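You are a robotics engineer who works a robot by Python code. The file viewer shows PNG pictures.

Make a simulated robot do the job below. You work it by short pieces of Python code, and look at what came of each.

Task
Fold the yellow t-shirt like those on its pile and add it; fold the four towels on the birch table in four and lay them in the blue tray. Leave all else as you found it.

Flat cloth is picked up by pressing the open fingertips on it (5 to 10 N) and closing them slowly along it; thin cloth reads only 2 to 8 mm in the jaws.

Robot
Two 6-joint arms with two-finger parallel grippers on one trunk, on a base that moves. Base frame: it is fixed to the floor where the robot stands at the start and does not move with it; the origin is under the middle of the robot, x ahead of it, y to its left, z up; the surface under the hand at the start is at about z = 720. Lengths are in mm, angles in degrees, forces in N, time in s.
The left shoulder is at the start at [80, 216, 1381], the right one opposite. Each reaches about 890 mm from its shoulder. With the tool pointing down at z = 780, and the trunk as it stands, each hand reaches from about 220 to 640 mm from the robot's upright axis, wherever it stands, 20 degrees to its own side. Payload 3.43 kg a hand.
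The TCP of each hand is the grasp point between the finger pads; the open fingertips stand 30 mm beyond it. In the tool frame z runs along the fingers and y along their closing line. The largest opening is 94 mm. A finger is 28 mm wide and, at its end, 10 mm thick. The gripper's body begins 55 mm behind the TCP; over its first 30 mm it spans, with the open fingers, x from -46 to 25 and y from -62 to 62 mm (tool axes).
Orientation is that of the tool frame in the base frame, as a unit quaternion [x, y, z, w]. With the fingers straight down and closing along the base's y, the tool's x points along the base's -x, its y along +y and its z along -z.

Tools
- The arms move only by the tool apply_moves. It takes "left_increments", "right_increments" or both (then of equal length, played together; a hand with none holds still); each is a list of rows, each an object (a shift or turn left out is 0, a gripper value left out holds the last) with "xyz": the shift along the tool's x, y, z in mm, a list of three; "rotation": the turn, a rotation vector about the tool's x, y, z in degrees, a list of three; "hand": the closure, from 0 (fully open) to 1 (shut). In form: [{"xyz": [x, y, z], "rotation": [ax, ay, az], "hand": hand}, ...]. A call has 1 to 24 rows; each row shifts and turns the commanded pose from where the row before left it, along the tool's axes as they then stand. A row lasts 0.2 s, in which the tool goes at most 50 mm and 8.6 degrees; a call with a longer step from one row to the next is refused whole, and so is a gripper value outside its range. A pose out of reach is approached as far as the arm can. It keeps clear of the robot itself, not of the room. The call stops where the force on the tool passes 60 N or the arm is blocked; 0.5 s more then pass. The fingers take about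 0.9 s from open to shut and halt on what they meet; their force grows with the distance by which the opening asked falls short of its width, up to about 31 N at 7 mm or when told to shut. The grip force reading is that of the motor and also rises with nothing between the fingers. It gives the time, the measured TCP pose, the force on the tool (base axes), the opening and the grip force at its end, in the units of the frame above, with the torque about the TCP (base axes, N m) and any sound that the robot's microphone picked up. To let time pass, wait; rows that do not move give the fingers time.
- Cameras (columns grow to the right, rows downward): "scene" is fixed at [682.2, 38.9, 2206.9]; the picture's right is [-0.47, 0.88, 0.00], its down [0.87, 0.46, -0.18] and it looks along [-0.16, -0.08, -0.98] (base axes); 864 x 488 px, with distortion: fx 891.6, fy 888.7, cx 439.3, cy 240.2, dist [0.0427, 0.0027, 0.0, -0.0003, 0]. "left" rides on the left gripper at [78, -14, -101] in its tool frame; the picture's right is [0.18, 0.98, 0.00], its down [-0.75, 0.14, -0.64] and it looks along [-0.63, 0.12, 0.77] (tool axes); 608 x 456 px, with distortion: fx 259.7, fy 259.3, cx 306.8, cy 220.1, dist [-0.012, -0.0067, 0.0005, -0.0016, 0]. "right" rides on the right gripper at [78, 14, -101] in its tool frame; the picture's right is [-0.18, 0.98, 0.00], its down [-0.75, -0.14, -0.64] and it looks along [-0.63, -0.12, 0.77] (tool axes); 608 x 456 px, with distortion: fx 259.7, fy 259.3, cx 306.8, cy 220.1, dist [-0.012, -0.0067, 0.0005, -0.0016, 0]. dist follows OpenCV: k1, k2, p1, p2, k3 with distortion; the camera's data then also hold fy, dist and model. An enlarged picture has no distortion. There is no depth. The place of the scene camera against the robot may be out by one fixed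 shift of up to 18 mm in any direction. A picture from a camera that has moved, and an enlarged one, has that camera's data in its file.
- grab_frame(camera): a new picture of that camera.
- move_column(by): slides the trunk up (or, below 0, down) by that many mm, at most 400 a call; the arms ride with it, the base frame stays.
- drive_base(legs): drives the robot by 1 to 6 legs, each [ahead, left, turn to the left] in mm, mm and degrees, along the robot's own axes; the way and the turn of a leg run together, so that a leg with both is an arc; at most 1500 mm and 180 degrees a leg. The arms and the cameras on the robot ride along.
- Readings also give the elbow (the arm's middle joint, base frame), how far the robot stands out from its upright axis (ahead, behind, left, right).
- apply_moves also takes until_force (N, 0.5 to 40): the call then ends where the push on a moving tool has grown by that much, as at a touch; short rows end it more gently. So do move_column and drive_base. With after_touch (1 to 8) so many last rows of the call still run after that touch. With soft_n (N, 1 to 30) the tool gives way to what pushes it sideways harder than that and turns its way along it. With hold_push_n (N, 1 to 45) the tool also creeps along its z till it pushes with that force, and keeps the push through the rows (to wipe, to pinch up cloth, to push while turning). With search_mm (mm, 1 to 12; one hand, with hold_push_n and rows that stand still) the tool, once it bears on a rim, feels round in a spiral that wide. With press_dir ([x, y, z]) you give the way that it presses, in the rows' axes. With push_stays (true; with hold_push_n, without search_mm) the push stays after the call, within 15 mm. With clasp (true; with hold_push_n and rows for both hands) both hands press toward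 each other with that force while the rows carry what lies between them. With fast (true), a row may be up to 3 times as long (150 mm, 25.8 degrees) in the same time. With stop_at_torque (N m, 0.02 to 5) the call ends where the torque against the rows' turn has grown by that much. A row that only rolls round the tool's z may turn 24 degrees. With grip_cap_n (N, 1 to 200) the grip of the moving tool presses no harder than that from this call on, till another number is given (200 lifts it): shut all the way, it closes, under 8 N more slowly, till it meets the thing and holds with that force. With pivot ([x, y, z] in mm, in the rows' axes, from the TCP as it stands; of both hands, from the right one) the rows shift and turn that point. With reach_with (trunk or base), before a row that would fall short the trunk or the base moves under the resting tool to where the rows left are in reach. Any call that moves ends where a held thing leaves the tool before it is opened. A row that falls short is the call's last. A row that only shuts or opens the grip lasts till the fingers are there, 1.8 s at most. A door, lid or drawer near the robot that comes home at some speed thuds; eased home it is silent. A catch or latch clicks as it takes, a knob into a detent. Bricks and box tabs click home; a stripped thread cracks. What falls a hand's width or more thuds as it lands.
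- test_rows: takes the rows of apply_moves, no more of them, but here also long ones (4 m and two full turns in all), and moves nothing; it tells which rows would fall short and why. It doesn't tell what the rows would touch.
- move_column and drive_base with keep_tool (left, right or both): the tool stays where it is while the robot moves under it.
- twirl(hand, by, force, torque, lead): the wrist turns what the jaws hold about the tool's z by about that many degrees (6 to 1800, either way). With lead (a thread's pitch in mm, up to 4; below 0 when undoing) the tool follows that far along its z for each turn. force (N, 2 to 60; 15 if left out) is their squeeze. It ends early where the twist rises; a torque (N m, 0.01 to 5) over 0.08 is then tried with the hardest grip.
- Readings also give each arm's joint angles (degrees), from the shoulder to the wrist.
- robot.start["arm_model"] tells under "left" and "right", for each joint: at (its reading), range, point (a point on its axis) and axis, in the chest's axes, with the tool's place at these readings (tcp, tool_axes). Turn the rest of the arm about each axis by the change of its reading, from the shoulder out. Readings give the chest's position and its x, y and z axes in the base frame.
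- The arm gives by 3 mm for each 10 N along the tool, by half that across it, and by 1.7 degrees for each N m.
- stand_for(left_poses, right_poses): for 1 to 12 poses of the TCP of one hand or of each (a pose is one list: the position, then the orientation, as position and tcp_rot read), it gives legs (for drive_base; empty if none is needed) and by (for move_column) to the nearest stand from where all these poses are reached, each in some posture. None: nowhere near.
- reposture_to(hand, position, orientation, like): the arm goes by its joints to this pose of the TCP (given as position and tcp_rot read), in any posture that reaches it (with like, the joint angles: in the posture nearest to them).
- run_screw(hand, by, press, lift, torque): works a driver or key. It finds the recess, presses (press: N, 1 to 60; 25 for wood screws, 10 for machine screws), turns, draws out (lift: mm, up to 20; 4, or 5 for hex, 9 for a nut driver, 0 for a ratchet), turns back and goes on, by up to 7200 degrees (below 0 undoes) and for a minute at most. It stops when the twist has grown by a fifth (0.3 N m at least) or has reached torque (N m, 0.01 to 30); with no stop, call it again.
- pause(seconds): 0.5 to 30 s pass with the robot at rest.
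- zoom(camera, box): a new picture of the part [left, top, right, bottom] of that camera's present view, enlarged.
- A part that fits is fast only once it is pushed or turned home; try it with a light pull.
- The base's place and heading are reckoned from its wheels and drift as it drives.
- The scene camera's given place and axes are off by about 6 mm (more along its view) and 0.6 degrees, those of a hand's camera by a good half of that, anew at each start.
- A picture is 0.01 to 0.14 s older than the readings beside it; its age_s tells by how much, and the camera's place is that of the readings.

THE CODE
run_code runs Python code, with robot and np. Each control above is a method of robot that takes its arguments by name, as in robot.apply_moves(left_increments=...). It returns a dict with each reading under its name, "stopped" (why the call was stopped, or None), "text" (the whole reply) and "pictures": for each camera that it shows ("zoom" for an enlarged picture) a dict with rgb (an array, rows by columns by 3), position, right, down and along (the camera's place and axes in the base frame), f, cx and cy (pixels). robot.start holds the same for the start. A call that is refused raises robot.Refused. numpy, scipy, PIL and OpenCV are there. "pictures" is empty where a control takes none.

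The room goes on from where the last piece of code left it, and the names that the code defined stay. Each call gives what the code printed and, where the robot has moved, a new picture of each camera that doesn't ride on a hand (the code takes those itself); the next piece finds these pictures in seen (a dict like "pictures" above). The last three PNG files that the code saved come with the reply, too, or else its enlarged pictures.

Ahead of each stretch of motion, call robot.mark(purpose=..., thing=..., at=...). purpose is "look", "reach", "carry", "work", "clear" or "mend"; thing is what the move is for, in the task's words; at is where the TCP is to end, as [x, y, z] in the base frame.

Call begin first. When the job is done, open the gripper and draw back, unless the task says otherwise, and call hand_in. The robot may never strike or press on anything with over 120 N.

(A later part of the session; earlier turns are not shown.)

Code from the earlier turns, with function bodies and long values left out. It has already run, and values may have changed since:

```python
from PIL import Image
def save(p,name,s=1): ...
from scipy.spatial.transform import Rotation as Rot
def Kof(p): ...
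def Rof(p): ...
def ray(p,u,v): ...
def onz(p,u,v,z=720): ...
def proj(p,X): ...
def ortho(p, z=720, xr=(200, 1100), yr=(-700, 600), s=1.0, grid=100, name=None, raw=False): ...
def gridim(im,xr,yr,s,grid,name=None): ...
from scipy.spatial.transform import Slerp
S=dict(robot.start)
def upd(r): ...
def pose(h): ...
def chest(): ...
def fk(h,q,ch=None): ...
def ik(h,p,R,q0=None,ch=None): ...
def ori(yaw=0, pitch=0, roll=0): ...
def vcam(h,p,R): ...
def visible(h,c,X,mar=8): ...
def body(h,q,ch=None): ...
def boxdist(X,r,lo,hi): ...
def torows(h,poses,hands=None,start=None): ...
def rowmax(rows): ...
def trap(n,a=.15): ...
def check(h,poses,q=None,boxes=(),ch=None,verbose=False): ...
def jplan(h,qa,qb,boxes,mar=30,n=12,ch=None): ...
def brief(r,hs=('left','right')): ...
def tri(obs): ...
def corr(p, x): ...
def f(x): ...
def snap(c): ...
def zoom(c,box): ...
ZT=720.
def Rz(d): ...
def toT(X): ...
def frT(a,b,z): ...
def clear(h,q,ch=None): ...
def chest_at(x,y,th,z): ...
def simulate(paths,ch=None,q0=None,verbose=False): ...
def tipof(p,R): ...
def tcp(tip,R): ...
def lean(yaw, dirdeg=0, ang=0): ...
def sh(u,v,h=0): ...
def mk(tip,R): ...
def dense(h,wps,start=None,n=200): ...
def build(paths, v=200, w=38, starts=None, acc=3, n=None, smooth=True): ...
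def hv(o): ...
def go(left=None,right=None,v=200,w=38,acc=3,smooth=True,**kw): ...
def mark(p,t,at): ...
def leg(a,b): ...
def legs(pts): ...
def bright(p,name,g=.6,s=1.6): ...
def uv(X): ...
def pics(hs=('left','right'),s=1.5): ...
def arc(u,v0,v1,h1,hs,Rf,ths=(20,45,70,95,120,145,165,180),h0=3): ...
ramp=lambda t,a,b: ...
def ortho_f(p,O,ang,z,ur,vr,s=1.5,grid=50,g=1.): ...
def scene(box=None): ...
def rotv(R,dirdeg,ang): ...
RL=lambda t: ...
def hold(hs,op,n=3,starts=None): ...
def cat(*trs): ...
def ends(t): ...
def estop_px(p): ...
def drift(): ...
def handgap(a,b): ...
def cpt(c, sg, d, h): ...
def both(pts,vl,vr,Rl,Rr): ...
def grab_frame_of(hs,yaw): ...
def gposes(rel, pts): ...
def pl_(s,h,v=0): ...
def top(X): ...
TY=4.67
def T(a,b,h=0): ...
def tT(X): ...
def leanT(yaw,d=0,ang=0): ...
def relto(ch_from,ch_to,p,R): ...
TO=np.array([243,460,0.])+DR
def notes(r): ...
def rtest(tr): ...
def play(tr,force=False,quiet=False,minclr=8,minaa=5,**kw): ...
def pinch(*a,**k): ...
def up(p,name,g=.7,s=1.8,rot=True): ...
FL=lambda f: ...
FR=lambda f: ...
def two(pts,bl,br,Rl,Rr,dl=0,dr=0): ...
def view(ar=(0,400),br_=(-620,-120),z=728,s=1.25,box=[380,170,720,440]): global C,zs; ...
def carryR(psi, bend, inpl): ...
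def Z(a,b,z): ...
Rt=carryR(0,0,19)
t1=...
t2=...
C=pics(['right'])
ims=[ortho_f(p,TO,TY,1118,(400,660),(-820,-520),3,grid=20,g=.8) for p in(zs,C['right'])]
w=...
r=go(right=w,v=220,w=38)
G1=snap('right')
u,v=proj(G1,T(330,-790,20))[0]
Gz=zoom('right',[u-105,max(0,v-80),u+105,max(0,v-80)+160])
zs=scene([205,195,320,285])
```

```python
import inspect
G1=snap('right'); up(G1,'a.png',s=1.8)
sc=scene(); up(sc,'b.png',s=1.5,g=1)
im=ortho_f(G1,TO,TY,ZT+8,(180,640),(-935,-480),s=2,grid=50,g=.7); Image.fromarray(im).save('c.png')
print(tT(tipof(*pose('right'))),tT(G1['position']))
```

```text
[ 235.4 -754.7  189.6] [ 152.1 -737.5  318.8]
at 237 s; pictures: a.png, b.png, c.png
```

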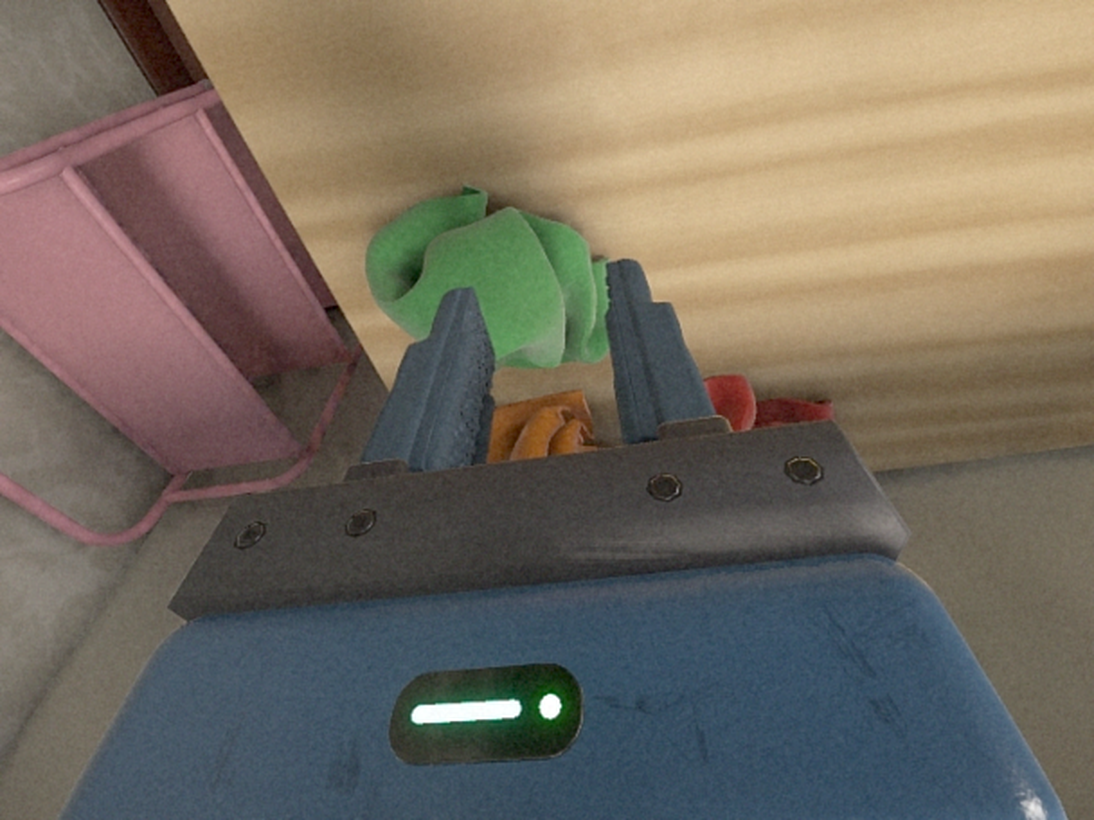

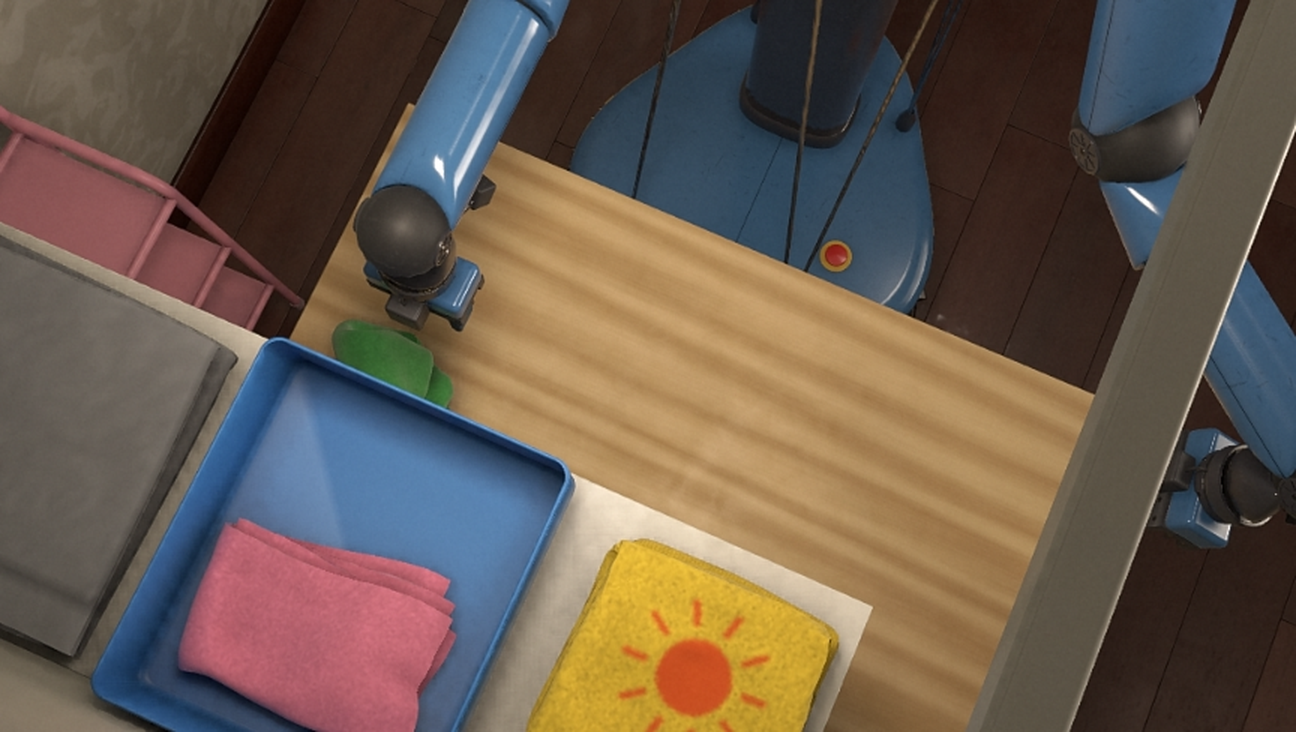

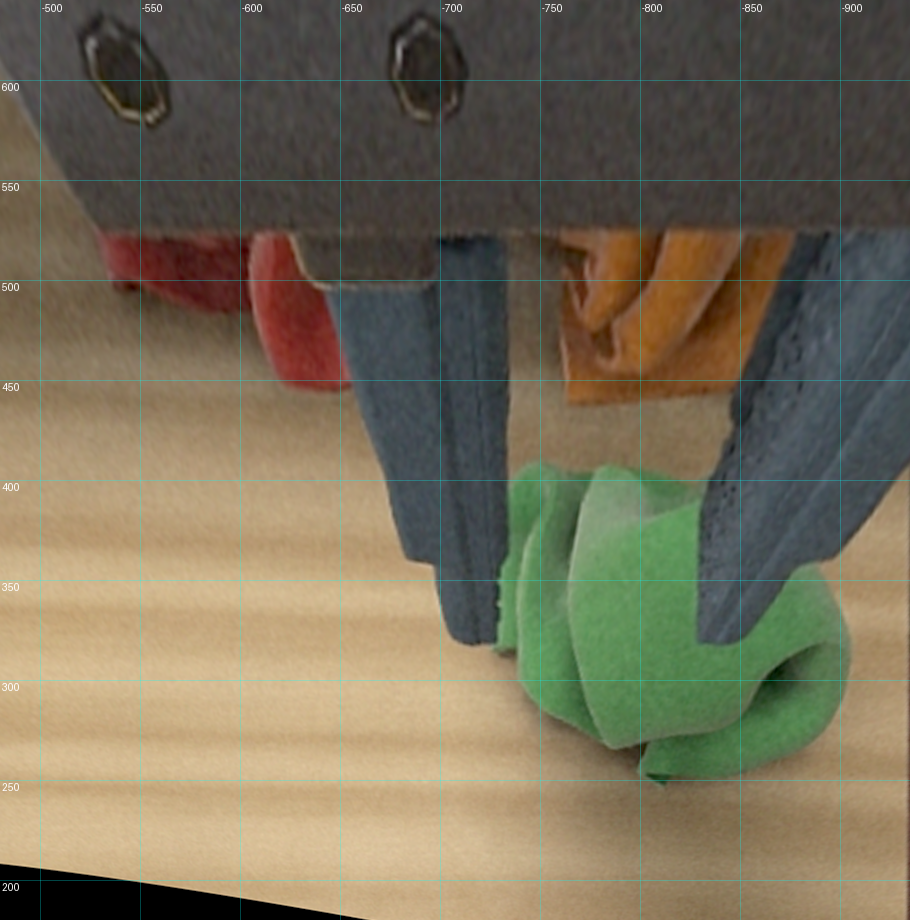

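```python
import time
Ga=zoom('right',(190,85,350,215)); up(Ga,'a.png',s=1.8)
Gb=zoom('right',(230,90,310,150)); up(Gb,'b.png',s=1.8)
Gl=snap('left'); up(Gl,'c.png',s=1.8)
print(Ga['rgb'].shape,Gb['rgb'].shape)
```

```text
(454, 608, 3) (454, 608, 3)
at 237 s; pictures: a.png, b.png, c.png
```

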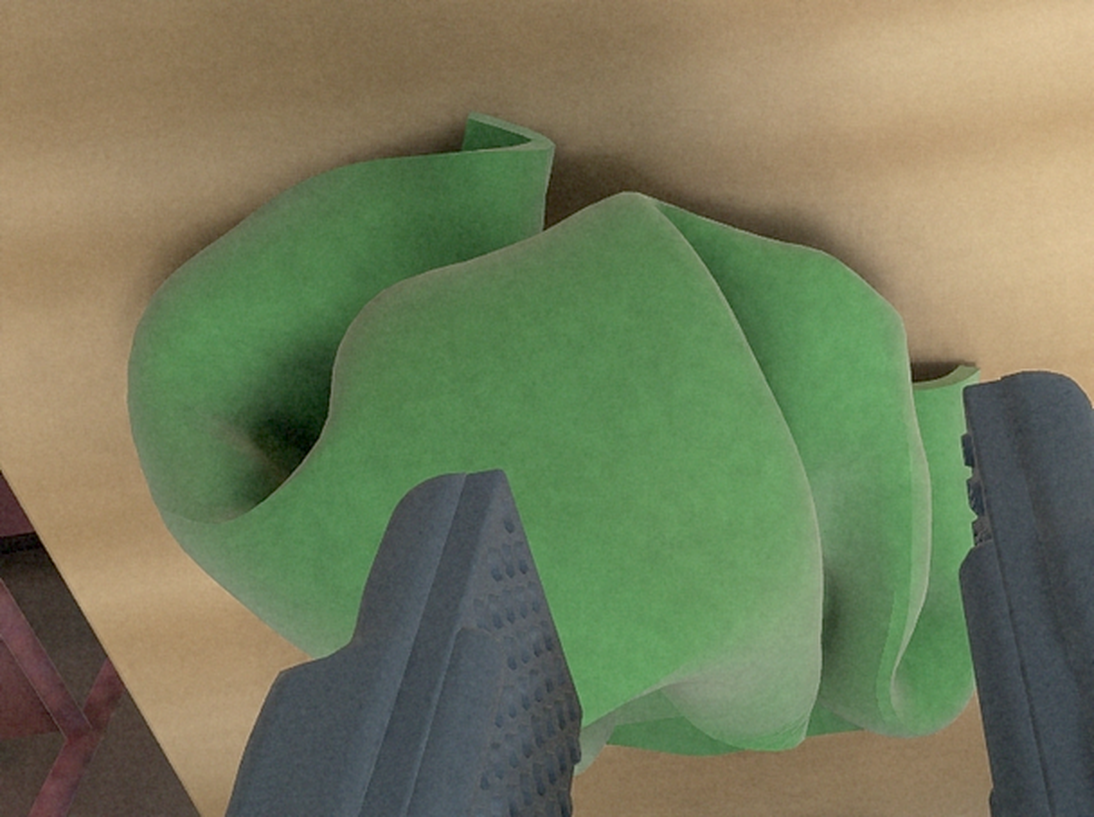

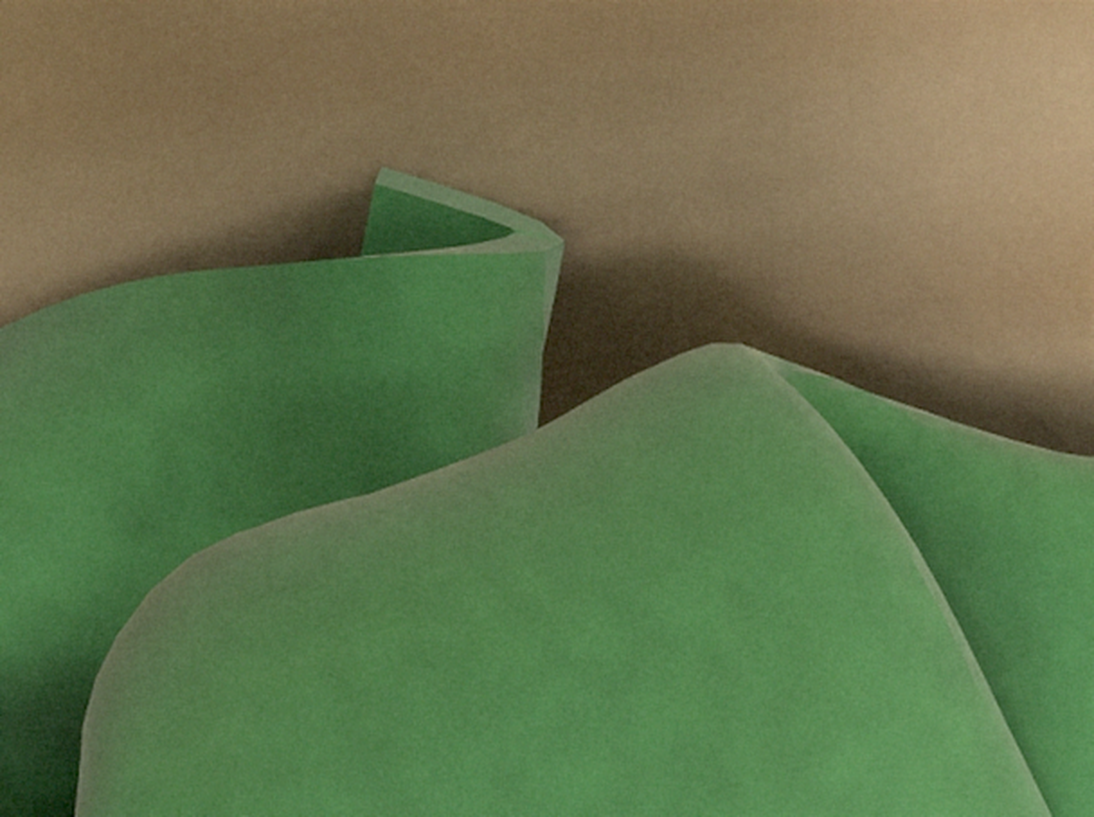

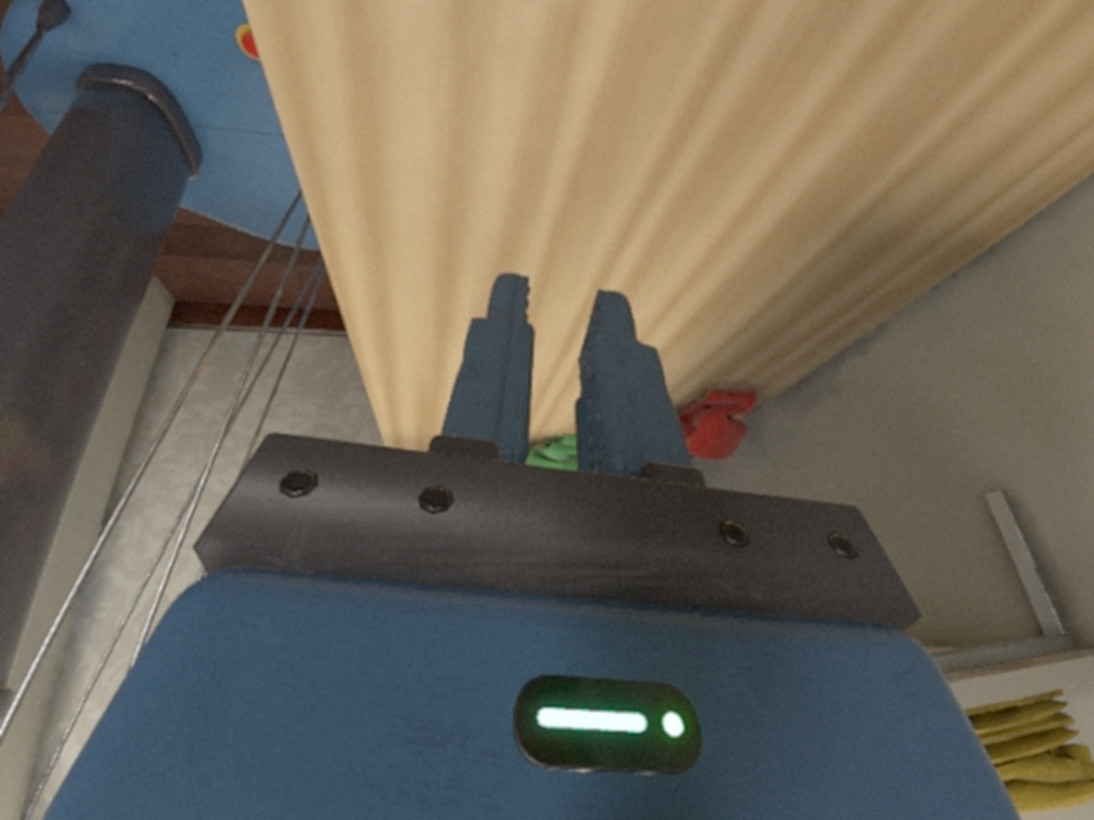

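```python
zs=scene((205,195,325,285)); up(zs,'a.png',s=1.5,g=.8)
Lz=zoom('left',(275,228,345,278)); up(Lz,'b.png',s=1.8)
Gc=zoom('right',(290,120,370,210)); up(Gc,'c.png',s=1.8)
for u,v in[(385,172),(560,243)]:
    print([tT(onz(Gb,u/1.8,v/1.8,ZT+h)).round(1) for h in(3,15)])
for u,v in[(972,368),(912,385),(975,700),(628,195)]:
    print([tT(onz(Ga,u/1.8,v/1.8,ZT+h)).round(1) for h in(3,15,40)])
```

```text
[array([ 248.2, -812.4,    3. ]), array([ 244.5, -809.5,   15. ])]
[array([ 256.8, -799.2,    3. ]), array([ 252.9, -796.8,   15. ])]
[array([ 317.3, -725.8,    3. ]), array([ 311. , -726.2,   15. ]), array([ 297.9, -727.2,   40. ])]
[array([ 318.7, -738.7,    3. ]), array([ 312.4, -738.6,   15. ]), array([ 299.2, -738.5,   40. ])]
[array([ 405.4, -734.4,    3. ]), array([ 395.7, -734.5,   15. ]), array([ 375.7, -734.8,   40. ])]
[array([ 268.6, -787.6,    3. ]), array([ 264.2, -785.7,   15. ]), array([ 255. , -781.7,   40. ])]
at 237 s; pictures: a.png, b.png, c.png
```

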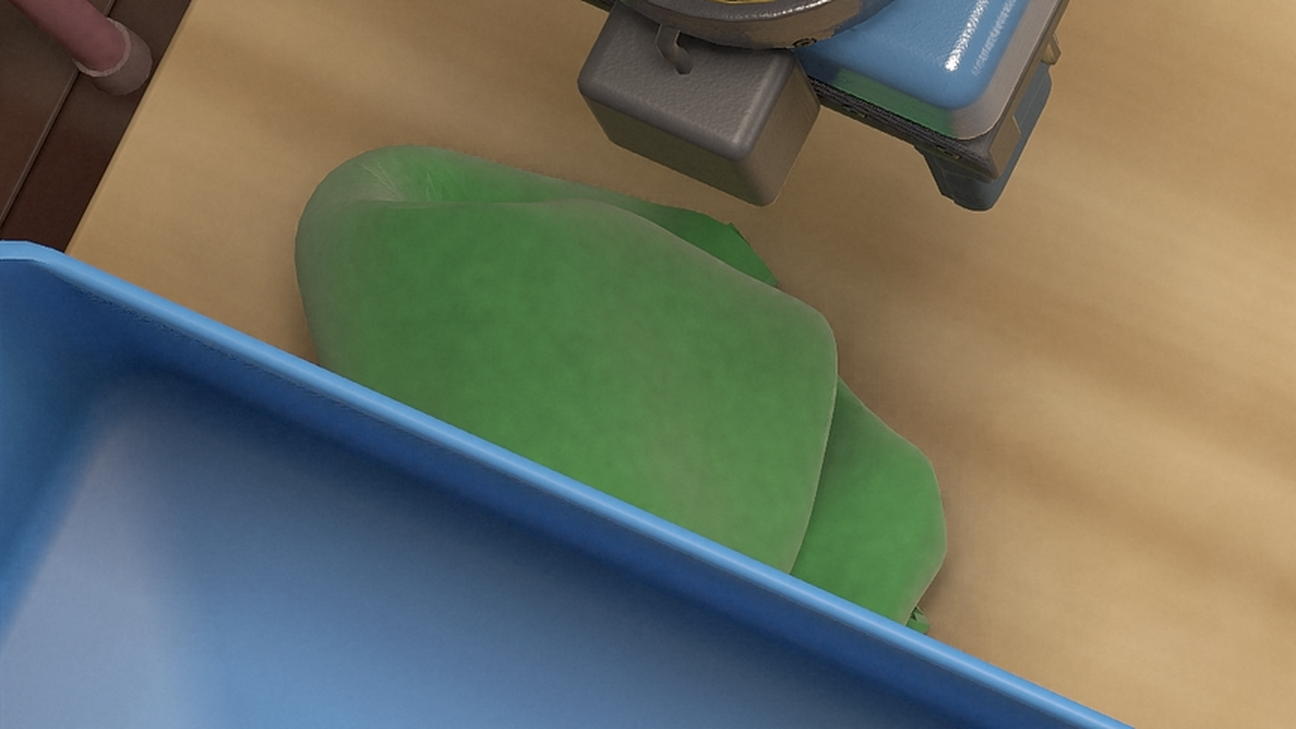

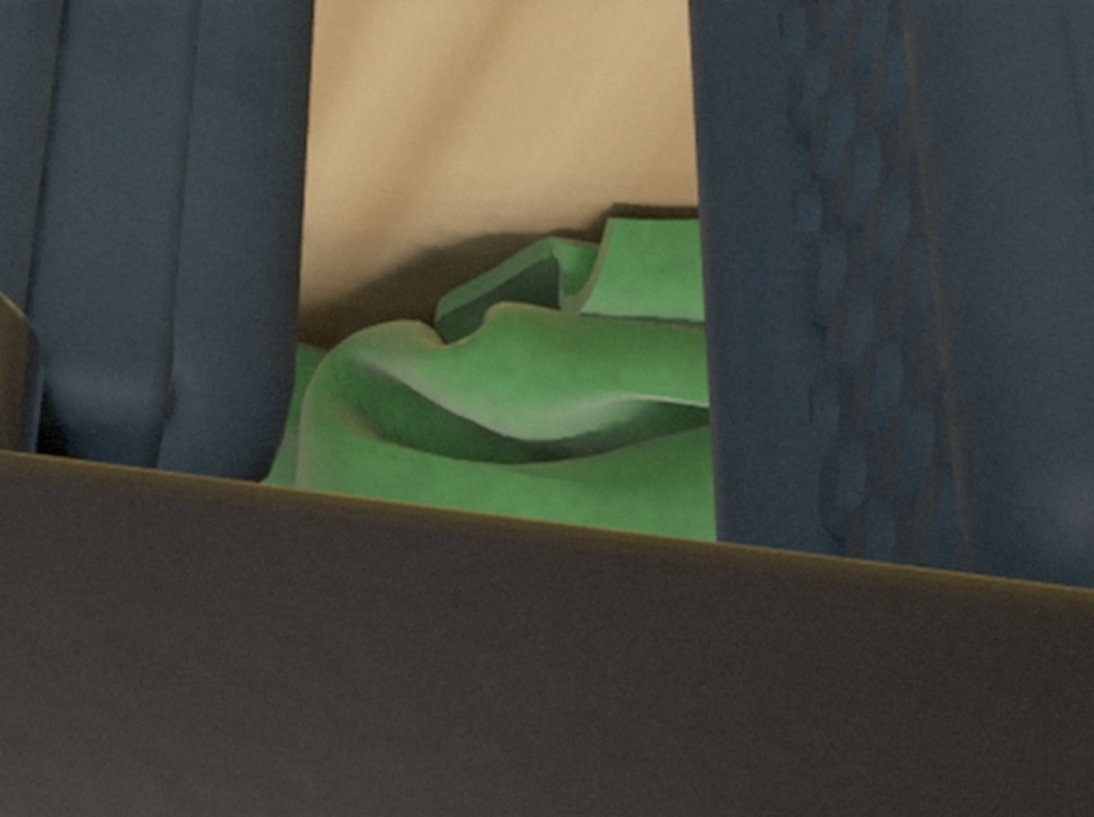

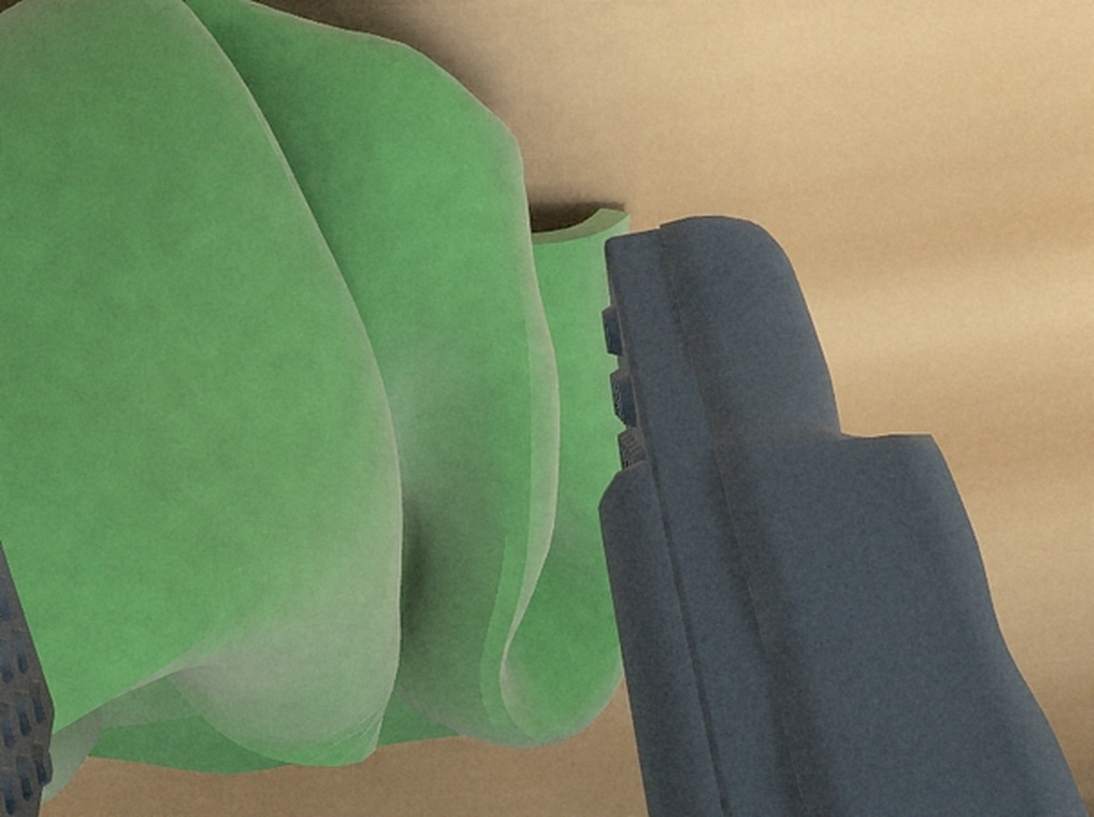

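```python
def t3(*obs):
    X,e=tri([(p,u/s,v/s) for p,u,v,s in obs]); return tT(X).round(1),e
print('left corner',t3((Lz,610,218,1.8),(Gc,628,212,1.8)))
print('left corner',t3((zs,928,630,1.5),(Gc,628,212,1.8)))
print('arch',t3((Lz,578,312,1.8),(Gc,535,240,1.8)))
print('overhang',t3((Lz,493,308,1.8),(Gc,518,145,1.8)),t3((zs,945,550,1.5),(Gc,518,145,1.8)))
print('overhang2',t3((Lz,415,322,1.8),(Gc,410,45,1.8)),t3((zs,932,460,1.5),(Gc,410,45,1.8)))
print('top flap',t3((zs,830,330,1.5),(Ga,628,195,1.8)))
print('top flap2',t3((zs,590,202,1.5),(Ga,375,300,1.8)))
print('near fold',t3((zs,778,283,1.5),(Ga,553,145,1.8)),'tab',t3((zs,732,226,1.5),(Ga,472,115,1.8)))
print('edge',[tT(onz(Lz,u/1.8,v/1.8,ZT+3)).round(0) for u,v in[(610,218),(698,218),(552,238),(440,300)]])
print(tT(Lz['position']))
```

```text
left corner (array([ 318. , -724.3,    2.7]), [0.1, 0.1])
left corner (array([ 307.4, -728.4,   25.4]), [3.4, 3.4])
arch (array([ 312.4, -738.1,   17.8]), [0.7, 0.7])
overhang (array([ 296.3, -738.6,   17.4]), [1.1, 1.1]) (array([ 292.8, -737. ,   25.8]), [1.7, 1.7])
overhang2 (array([ 281.6, -750.7,   15.7]), [0.3, 0.3]) (array([ 277.1, -748.2,   25. ]), [2.2, 2.2])
top flap (array([ 260.6, -780.9,   22.7]), [3.5, 3.5])
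top flap2 (array([ 259.2, -826.2,   53.4]), [0.1, 0.1])
near fold (array([ 254.4, -796.2,    9.4]), [1.7, 1.7]) tab (array([ 247. , -810.1,    7.8]), [1.2, 1.2])
edge [array([ 318., -724.,    3.]), array([ 337., -724.,    3.]), array([ 308., -735.,    3.]), array([ 292., -772.,    3.])]
[118.8  31.5 295.7]
at 237 s; pictures: none, as the robot has not moved
```

```python
Rp=leanT(-90,-90,6)
tr=build({'right':[mk(T(252,-722,85),leanT(-50,0,2))+(36,),mk(T(300,-714,48),leanT(-85,-90,5))+(36,),mk(T(328,-716,36),Rp)+(36,)]},v=200,w=40)
rep,aa,_=simulate(tr);print(rep,aa,rtest(tr))
```

```text
{'right': {'err': np.float64(32.3), 'dq': np.float64(20.2), 'clr': (40, 'shelf', 13)}} 320 right hand would fall short: row 12, 13, 14 (row 12: the arm is stretched; short by 7.0 mm and 3.0 degrees; the last pose is in reach with the trunk moved by -150.0 mm; with reach_with the robot looks for a place from which the rows are in reach)
at 237 s; pictures: scene
```

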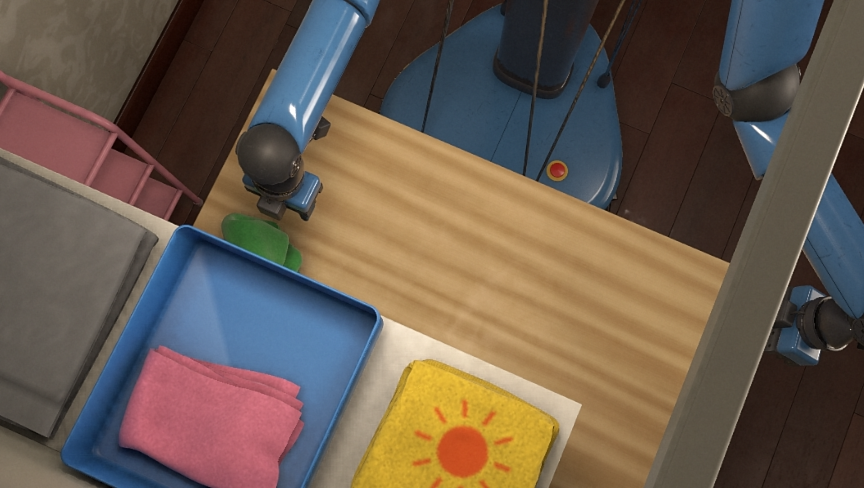

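```python
def chz(z):
    p,A=chest();p=p.copy();p[2]=z;return p,A
def q_at(h,tip,R,z,q0=None):
    q,e=ik(h,tcp(tip,R),R,np.array(q0 if q0 is not None else S[h+'_joint angles'],float),chz(z));d=clear(h,q,chz(z));k=min(d,key=d.get)
    return q.round(0),round(e,1),k,round(d[k])
q0=[0,20,0,60,0,-90,-90]
for z in(1509,1470,1437,1400,1370):
    print(z,q_at('right',T(330,-719,0),Rp,z,q0))
for z in(1509,1437,1400):
  for hh in(510,470):
    for yaw in(-90,0):
      print(z,hh,yaw,q_at('right',T(215,-600,hh),leanT(yaw,25,45),z,[0,0,0,120,0,-90,yaw]))
```

```text
1509 (array([  -7.,   31.,    0.,    2.,  -93.,   -4., -172.]), np.float64(122.1), 'table', 41)
1470 (array([  -7.,   32.,    0.,    2.,  -92.,   -5., -172.]), np.float64(124.4), 'table', 11)
1437 (array([  -8.,   33.,    0.,    2.,  -91.,   -7., -172.]), np.float64(132.8), 'table', -8)
1400 (array([  -9.,   34.,    0.,    2.,  -89.,  -10., -172.]), np.float64(147.7), 'table', -8)
1370 (array([ -11.,   36.,    0.,    2.,  -86.,  -15., -172.]), np.float64(162.5), 'table', -8)
1509 510 -90 (array([ -49.,  -30.,    0.,  134.,  -62.,  -44., -172.]), np.float64(174.0), 'trayF', 157)
1509 510 0 (array([ -21.,    2.,    0.,  146.,    3., -103.,   23.]), np.float64(0.0), 'trayF', 112)
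1509 470 -90 (array([ -47.,  -29.,    0.,  129.,  -63.,  -41., -172.]), np.float64(161.1), 'trayF', 149)
1509 470 0 (array([-21.,  -4.,   0., 142.,   3., -93.,  22.]), np.float64(0.0), 'trayF', 104)
1437 510 -90 (array([ -51.,  -30.,    0.,  142.,  -62.,  -46., -172.]), np.float64(198.8), 'trayF', 168)
1437 510 0 (array([ -21.,   14.,    0.,  147.,    4., -115.,   24.]), np.float64(17.5), 'trayF', 96)
1437 470 -90 (array([ -50.,  -30.,    0.,  138.,  -62.,  -45., -172.]), np.float64(184.7), 'trayF', 161)
1437 470 0 (array([ -21.,    8.,    0.,  147.,    3., -111.,   23.]), np.float64(3.3), 'trayF', 101)
1400 510 -90 (array([ -52.,  -30.,    0.,  146.,  -63.,  -47., -172.]), np.float64(212.4), 'trayF', 173)
1400 510 0 (array([ -20.,   18.,    0.,  147.,    5., -115.,   24.]), np.float64(36.6), 'trayF', 82)
1400 470 -90 (array([ -51.,  -30.,    0.,  142.,  -62.,  -46., -172.]), np.float64(197.7), 'trayF', 167)
1400 470 0 (array([ -21.,   14.,    0.,  147.,    4., -115.,   24.]), np.float64(15.9), 'trayF', 91)
at 237 s; pictures: none, as the robot has not moved
```

```python
q0=[0,20,0,60,0,-90,90]
for z in(1509,1470,1437,1400,1370):
    print(z,q_at('right',T(330,-719,0),Rp,z,q0))
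for z in(1509,1437):
  for hh in(510,470):
    for yaw in(-90,-45):
      for ang in(45,60):
        print(z,hh,yaw,ang,q_at('right',T(235,-560,hh),leanT(yaw,35,ang),z,[0,0,0,120,0,-90,-yaw]))
```

```text
1509 (array([ -7.,  35.,   0.,  12.,  -8., -40., 102.]), np.float64(56.2), 'shelf', 68)
1470 (array([ -7.,  37.,   0.,  12.,  -8., -46., 102.]), np.float64(31.4), 'shelf', 69)
1437 (array([ -7.,  40.,   0.,  12.,  -7., -51., 102.]), np.float64(12.0), 'shelf', 67)
1400 (array([ -8.,  33.,   0.,  32.,  -6., -67., 100.]), np.float64(0.0), 'table', 74)
1370 (array([ -8.,  29.,   0.,  46.,  -6., -76.,  99.]), np.float64(0.0), 'table', 74)
1509 510 -90 45 (array([ -21.,    7.,    0.,  139.,   10., -102.,  117.]), np.float64(0.0), 'trayF', 90)
1509 510 -90 60 (array([-19.,  -5.,   0., 141.,  14., -77., 114.]), np.float64(0.0), 'trayF', 93)
1509 510 -45 45 (array([ -21.,    7.,    0.,  139.,   10., -102.,   72.]), np.float64(0.0), 'trayF', 96)
1509 510 -45 60 (array([-19.,  -5.,   0., 141.,  14., -77.,  69.]), np.float64(0.0), 'trayF', 98)
1509 470 -90 45 (array([-21.,   1.,   0., 136.,  10., -93., 116.]), np.float64(0.0), 'trayF', 76)
1509 470 -90 60 (array([-19.,  -9.,   0., 137.,  15., -69., 111.]), np.float64(0.0), 'trayF', 78)
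1509 470 -45 45 (array([-21.,   1.,   0., 136.,  10., -93.,  71.]), np.float64(0.0), 'trayF', 79)
1509 470 -45 60 (array([-19.,  -9.,   0., 137.,  15., -69.,  66.]), np.float64(0.0), 'trayF', 84)
1437 510 -90 45 (array([ -21.,   18.,    0.,  143.,   11., -115.,  120.]), np.float64(4.5), 'trayF', 88)
1437 510 -90 60 (array([-19.,   6.,   0., 147.,  14., -94., 118.]), np.float64(0.0), 'trayF', 93)
1437 510 -45 45 (array([ -21.,   18.,    0.,  143.,   11., -115.,   75.]), np.float64(4.5), 'trayF', 95)
1437 510 -45 60 (array([-19.,   6.,   0., 147.,  14., -94.,  73.]), np.float64(0.0), 'trayF', 98)
1437 470 -90 45 (array([ -21.,   12.,    0.,  141.,   10., -108.,  118.]), np.float64(0.0), 'trayF', 76)
1437 470 -90 60 (array([-19.,  -1.,   0., 144.,  14., -85., 116.]), np.float64(0.0), 'trayF', 78)
1437 470 -45 45 (array([ -21.,   12.,    0.,  141.,   10., -108.,   73.]), np.float64(0.0), 'trayF', 79)
1437 470 -45 60 (array([-19.,  -1.,   0., 144.,  14., -85.,  71.]), np.float64(0.0), 'trayF', 84)
at 237 s; pictures: none, as the robot has not moved
```

```python
mark('reach','green towel corner',tcp(T(330,-719,3),Rp))
r=upd(robot.move_column(by=-114));brief(r)
tr=build({'right':[mk(T(262,-720,62),leanT(-45,0,2))+(36,),mk(T(326,-716,40),Rp)+(36,)]},v=200,w=40)
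r=play(tr);brief(r,('right',))
H1=snap('right');up(H1,'a.png')
c=proj(H1,T(325,-730,10))[0]
Hz=zoom('right',(c[0]-90,c[1]-68,c[0]+90,c[1]+68));up(Hz,'b.png')
print(tT(tipof(*pose('right'))),proj(Hz,T(318,-724,3))*1.8)
```

```text
t 238.7 stopped None
  left [393.8 393.6 843.9] F [0.2, 0.5, 0.1] open 19.9 g 0.0 q [  49.5   13.     0.    80.    22.5 -104.7 -135.8]
  right [ 536.5 -273.3  827. ] F [-0.1, -0.1, 1.4] open 39.8 g 0.0 q [ -0.9   5.7   0.   89.9  -0.3 -92.3   1. ]
  chest [37.7, -102.0, 1394.6]
{'right': (0.0, 8.7, (42, 'shelf', 12))} arms 321 rows 14
t 241.8 stopped None
  right [ 625.2 -223.5  788.4] F [-1.2, -0.4, 0.3] open 35.8 g 0.1 q [ -8.   26.7   0.   52.6  -6.  -80.4  98.9]
  chest [38.0, -101.8, 1394.6]
[ 325.7 -715.5   38.6] [[479.1 347.7]]
at 242 s; pictures: scene, a.png, b.png
```

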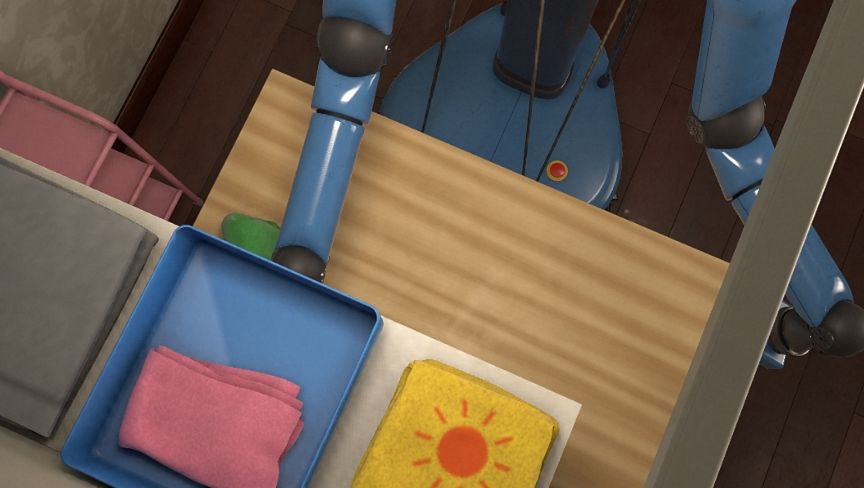

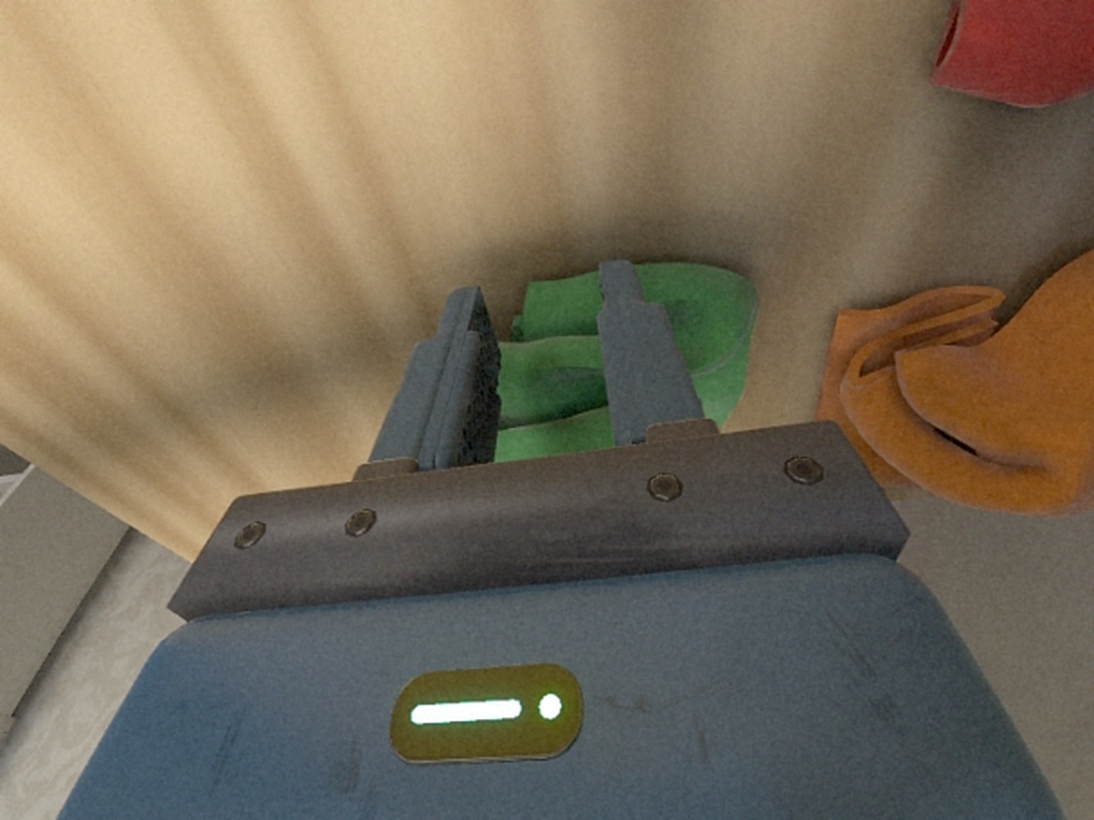

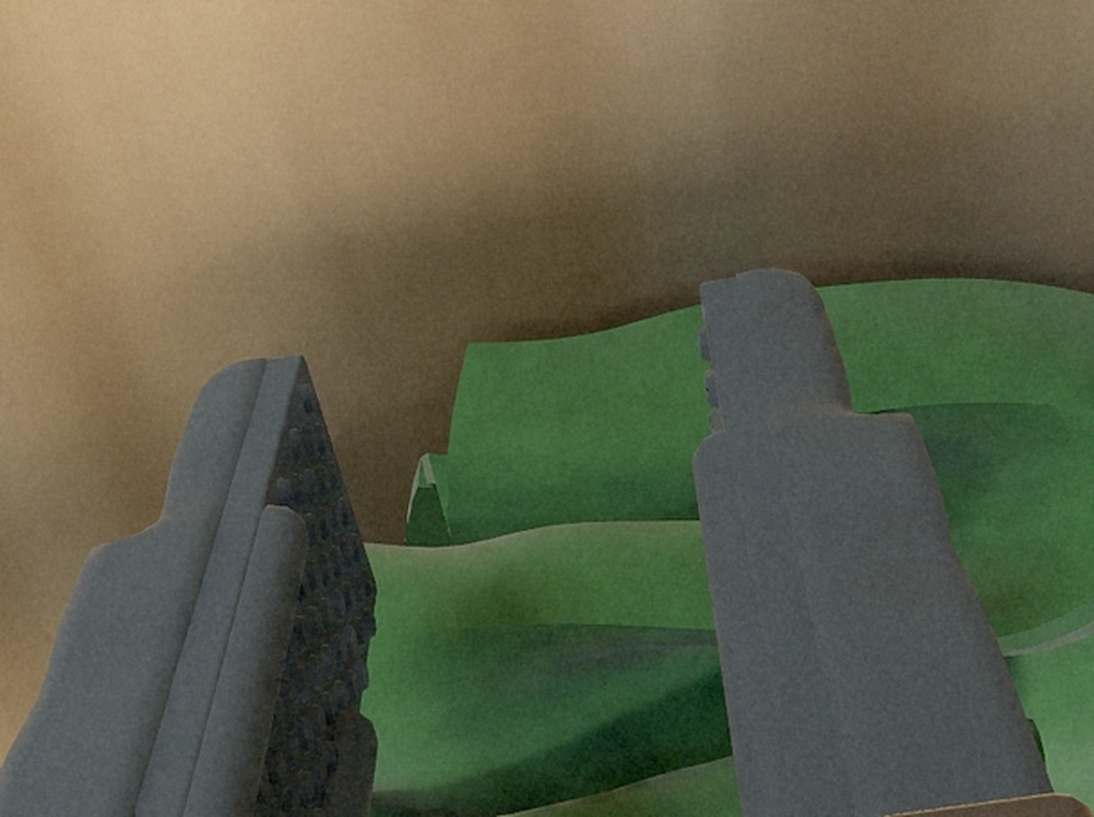

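```python
print([tT(onz(Hz,u/1.8,v/1.8,ZT+h)).round(1) for u,v,h in[(470,345,3),(700,306,3),(600,521,22),(700,521,22),(400,545,22),(446,455,17)]])
r=go(right=[mk(T(330,-718,22),Rp),mk(T(330,-721,10),Rp)],v=80)
r=pinch({'right':T(1,0,0)-T(0,0,0)},force=7);brief(r,('right',))
H2=snap('right');up(H2,'a.png')
c=proj(H2,tipof(*pose('right')))[0]
Hz2=zoom('right',(c[0]-90,c[1]-68,c[0]+90,c[1]+68));up(Hz2,'b.png')
print(tT(tipof(*pose('right'))))
```

```text
[array([ 317. , -723.4,    3. ]), array([ 344.5, -723.5,    3. ]), array([ 329.6, -737.6,   22. ]), array([ 341. , -739.9,   22. ]), array([ 306. , -736.5,   22. ]), array([ 313.3, -728.5,   17. ])]
{'right': (0.0, 4.1, (48, 'shelf', 0))} arms 321 rows 4
t 245.5 stopped None
  right [ 645.7 -228.2  752.7] F [-1.6, 0.3, 7.1] open 4.5 g 31.6 q [ -7.   38.4   0.   24.5  -6.6 -63.7  99.7]
  chest [36.7, -101.5, 1394.6]
[ 345.9 -721.9    2.9]
at 246 s; pictures: scene, a.png, b.png
```

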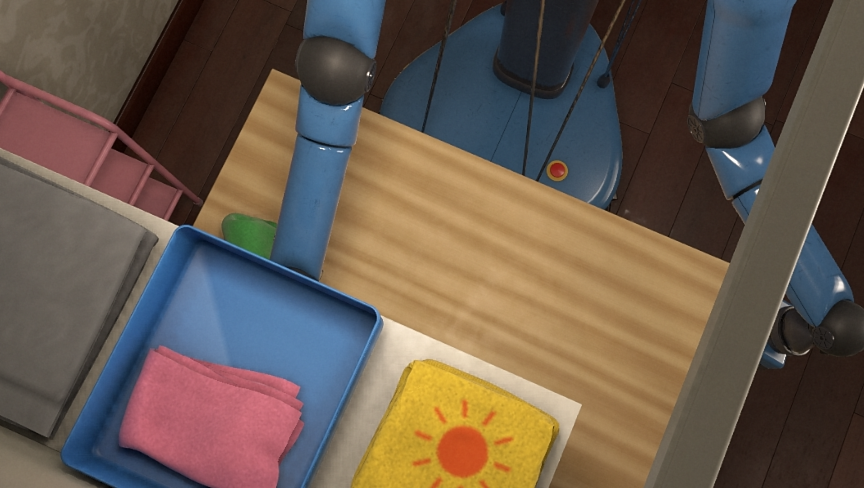

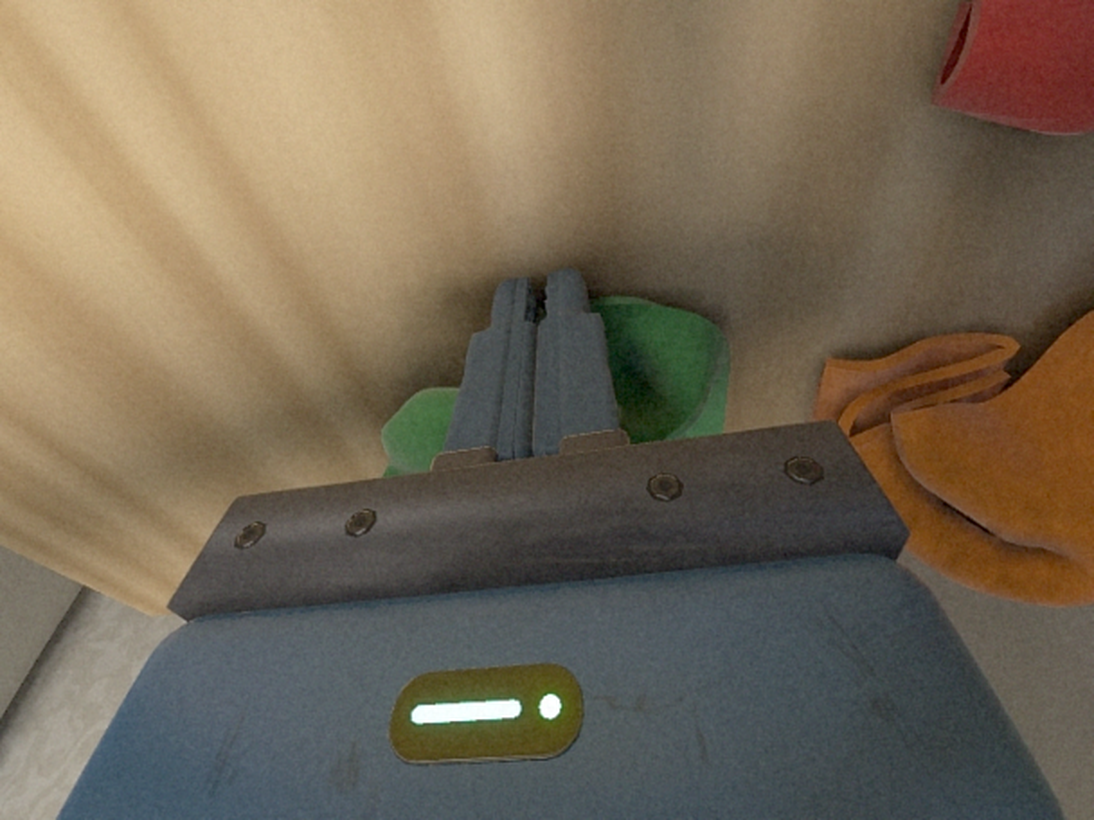

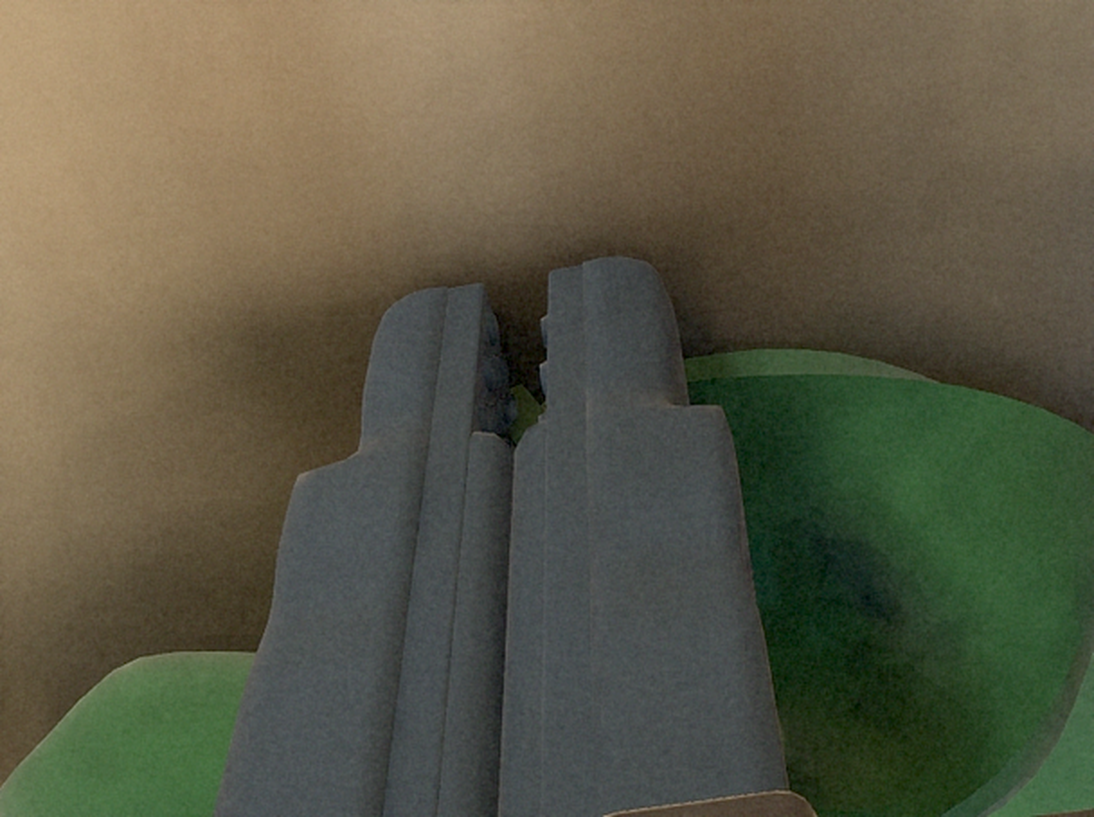

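```python
RLg=leanT(-65,-65,66)
pR=[mk(T(328,-700,35),leanT(-90,-90,3)),mk(T(255,-640,120),leanT(-80,20,8)),mk(T(232,-590,260),leanT(-62,35,28)),mk(T(235,-560,398),leanT(-45,35,46))]
pl,Rl=pose('left')
sl=Slerp([0,1],Rot.from_matrix([Rl,RLg]));t0=tipof(pl,Rl);t1=T(140,-300,125)
pL=[mk(t0+(t1-t0)*s,sl(s).as_matrix())+(44,) for s in(.1,.4,.7,1)]
tr=build({'right':pR,'left':pL},v=200,w=38)
rep,aa,_=simulate(tr);print(rep,aa,rtest(tr))
```

```text
{'right': {'err': np.float64(0.0), 'dq': np.float64(16.4), 'clr': (34, 'shelf', 2)}, 'left': {'err': np.float64(0.0), 'dq': np.float64(3.6), 'clr': (79, 'table', 13)}} 274 every row is in reach
at 246 s; pictures: scene
```

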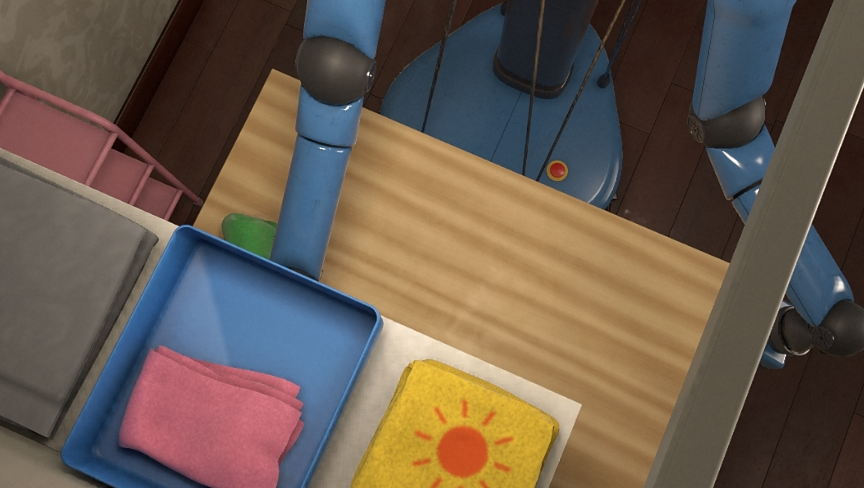

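```python
mark('work','green towel: lift by a corner to unfold',pR[-1][0]+[0,0,114])
r=play(tr);brief(r)
if S['right_opening']>1.2:
    r=upd(robot.move_column(by=114));brief(r)
K1=pics(s=1.8)
```

```text
{'right': (0.0, 16.4, (34, 'shelf', 2)), 'left': (0.0, 3.6, (79, 'table', 13))} arms 274 rows 14
t 248.7 stopped None
  left [393.5 195.8 858.3] F [1.2, 4.1, 1.7] open 44.0 g 0.0 q [  45.5   -5.     0.    85.6   62.1 -104.4 -107.1]
  right [ 506.2  -94.1 1138.2] F [0.3, -0.6, -1.6] open 3.9 g 30.8 q [ -20.9    6.4    0.   139.5   10.2 -100.7   72. ]
  chest [37.8, -101.9, 1394.6]
t 250.7 stopped None
  left [394.1 195.9 972. ] F [0.0, 3.1, 2.0] open 44.0 g 0.1 q [  45.4   -4.9    0.    85.5   62.  -104.3 -107.1]
  right [ 506.4  -93.8 1250.8] F [-0.8, -0.3, -0.8] open 3.9 g 31.1 q [ -21.     6.3    0.   139.4   10.2 -100.6   72. ]
  chest [37.9, -101.8, 1508.6]
at 251 s; pictures: scene, a.png, b.png
```

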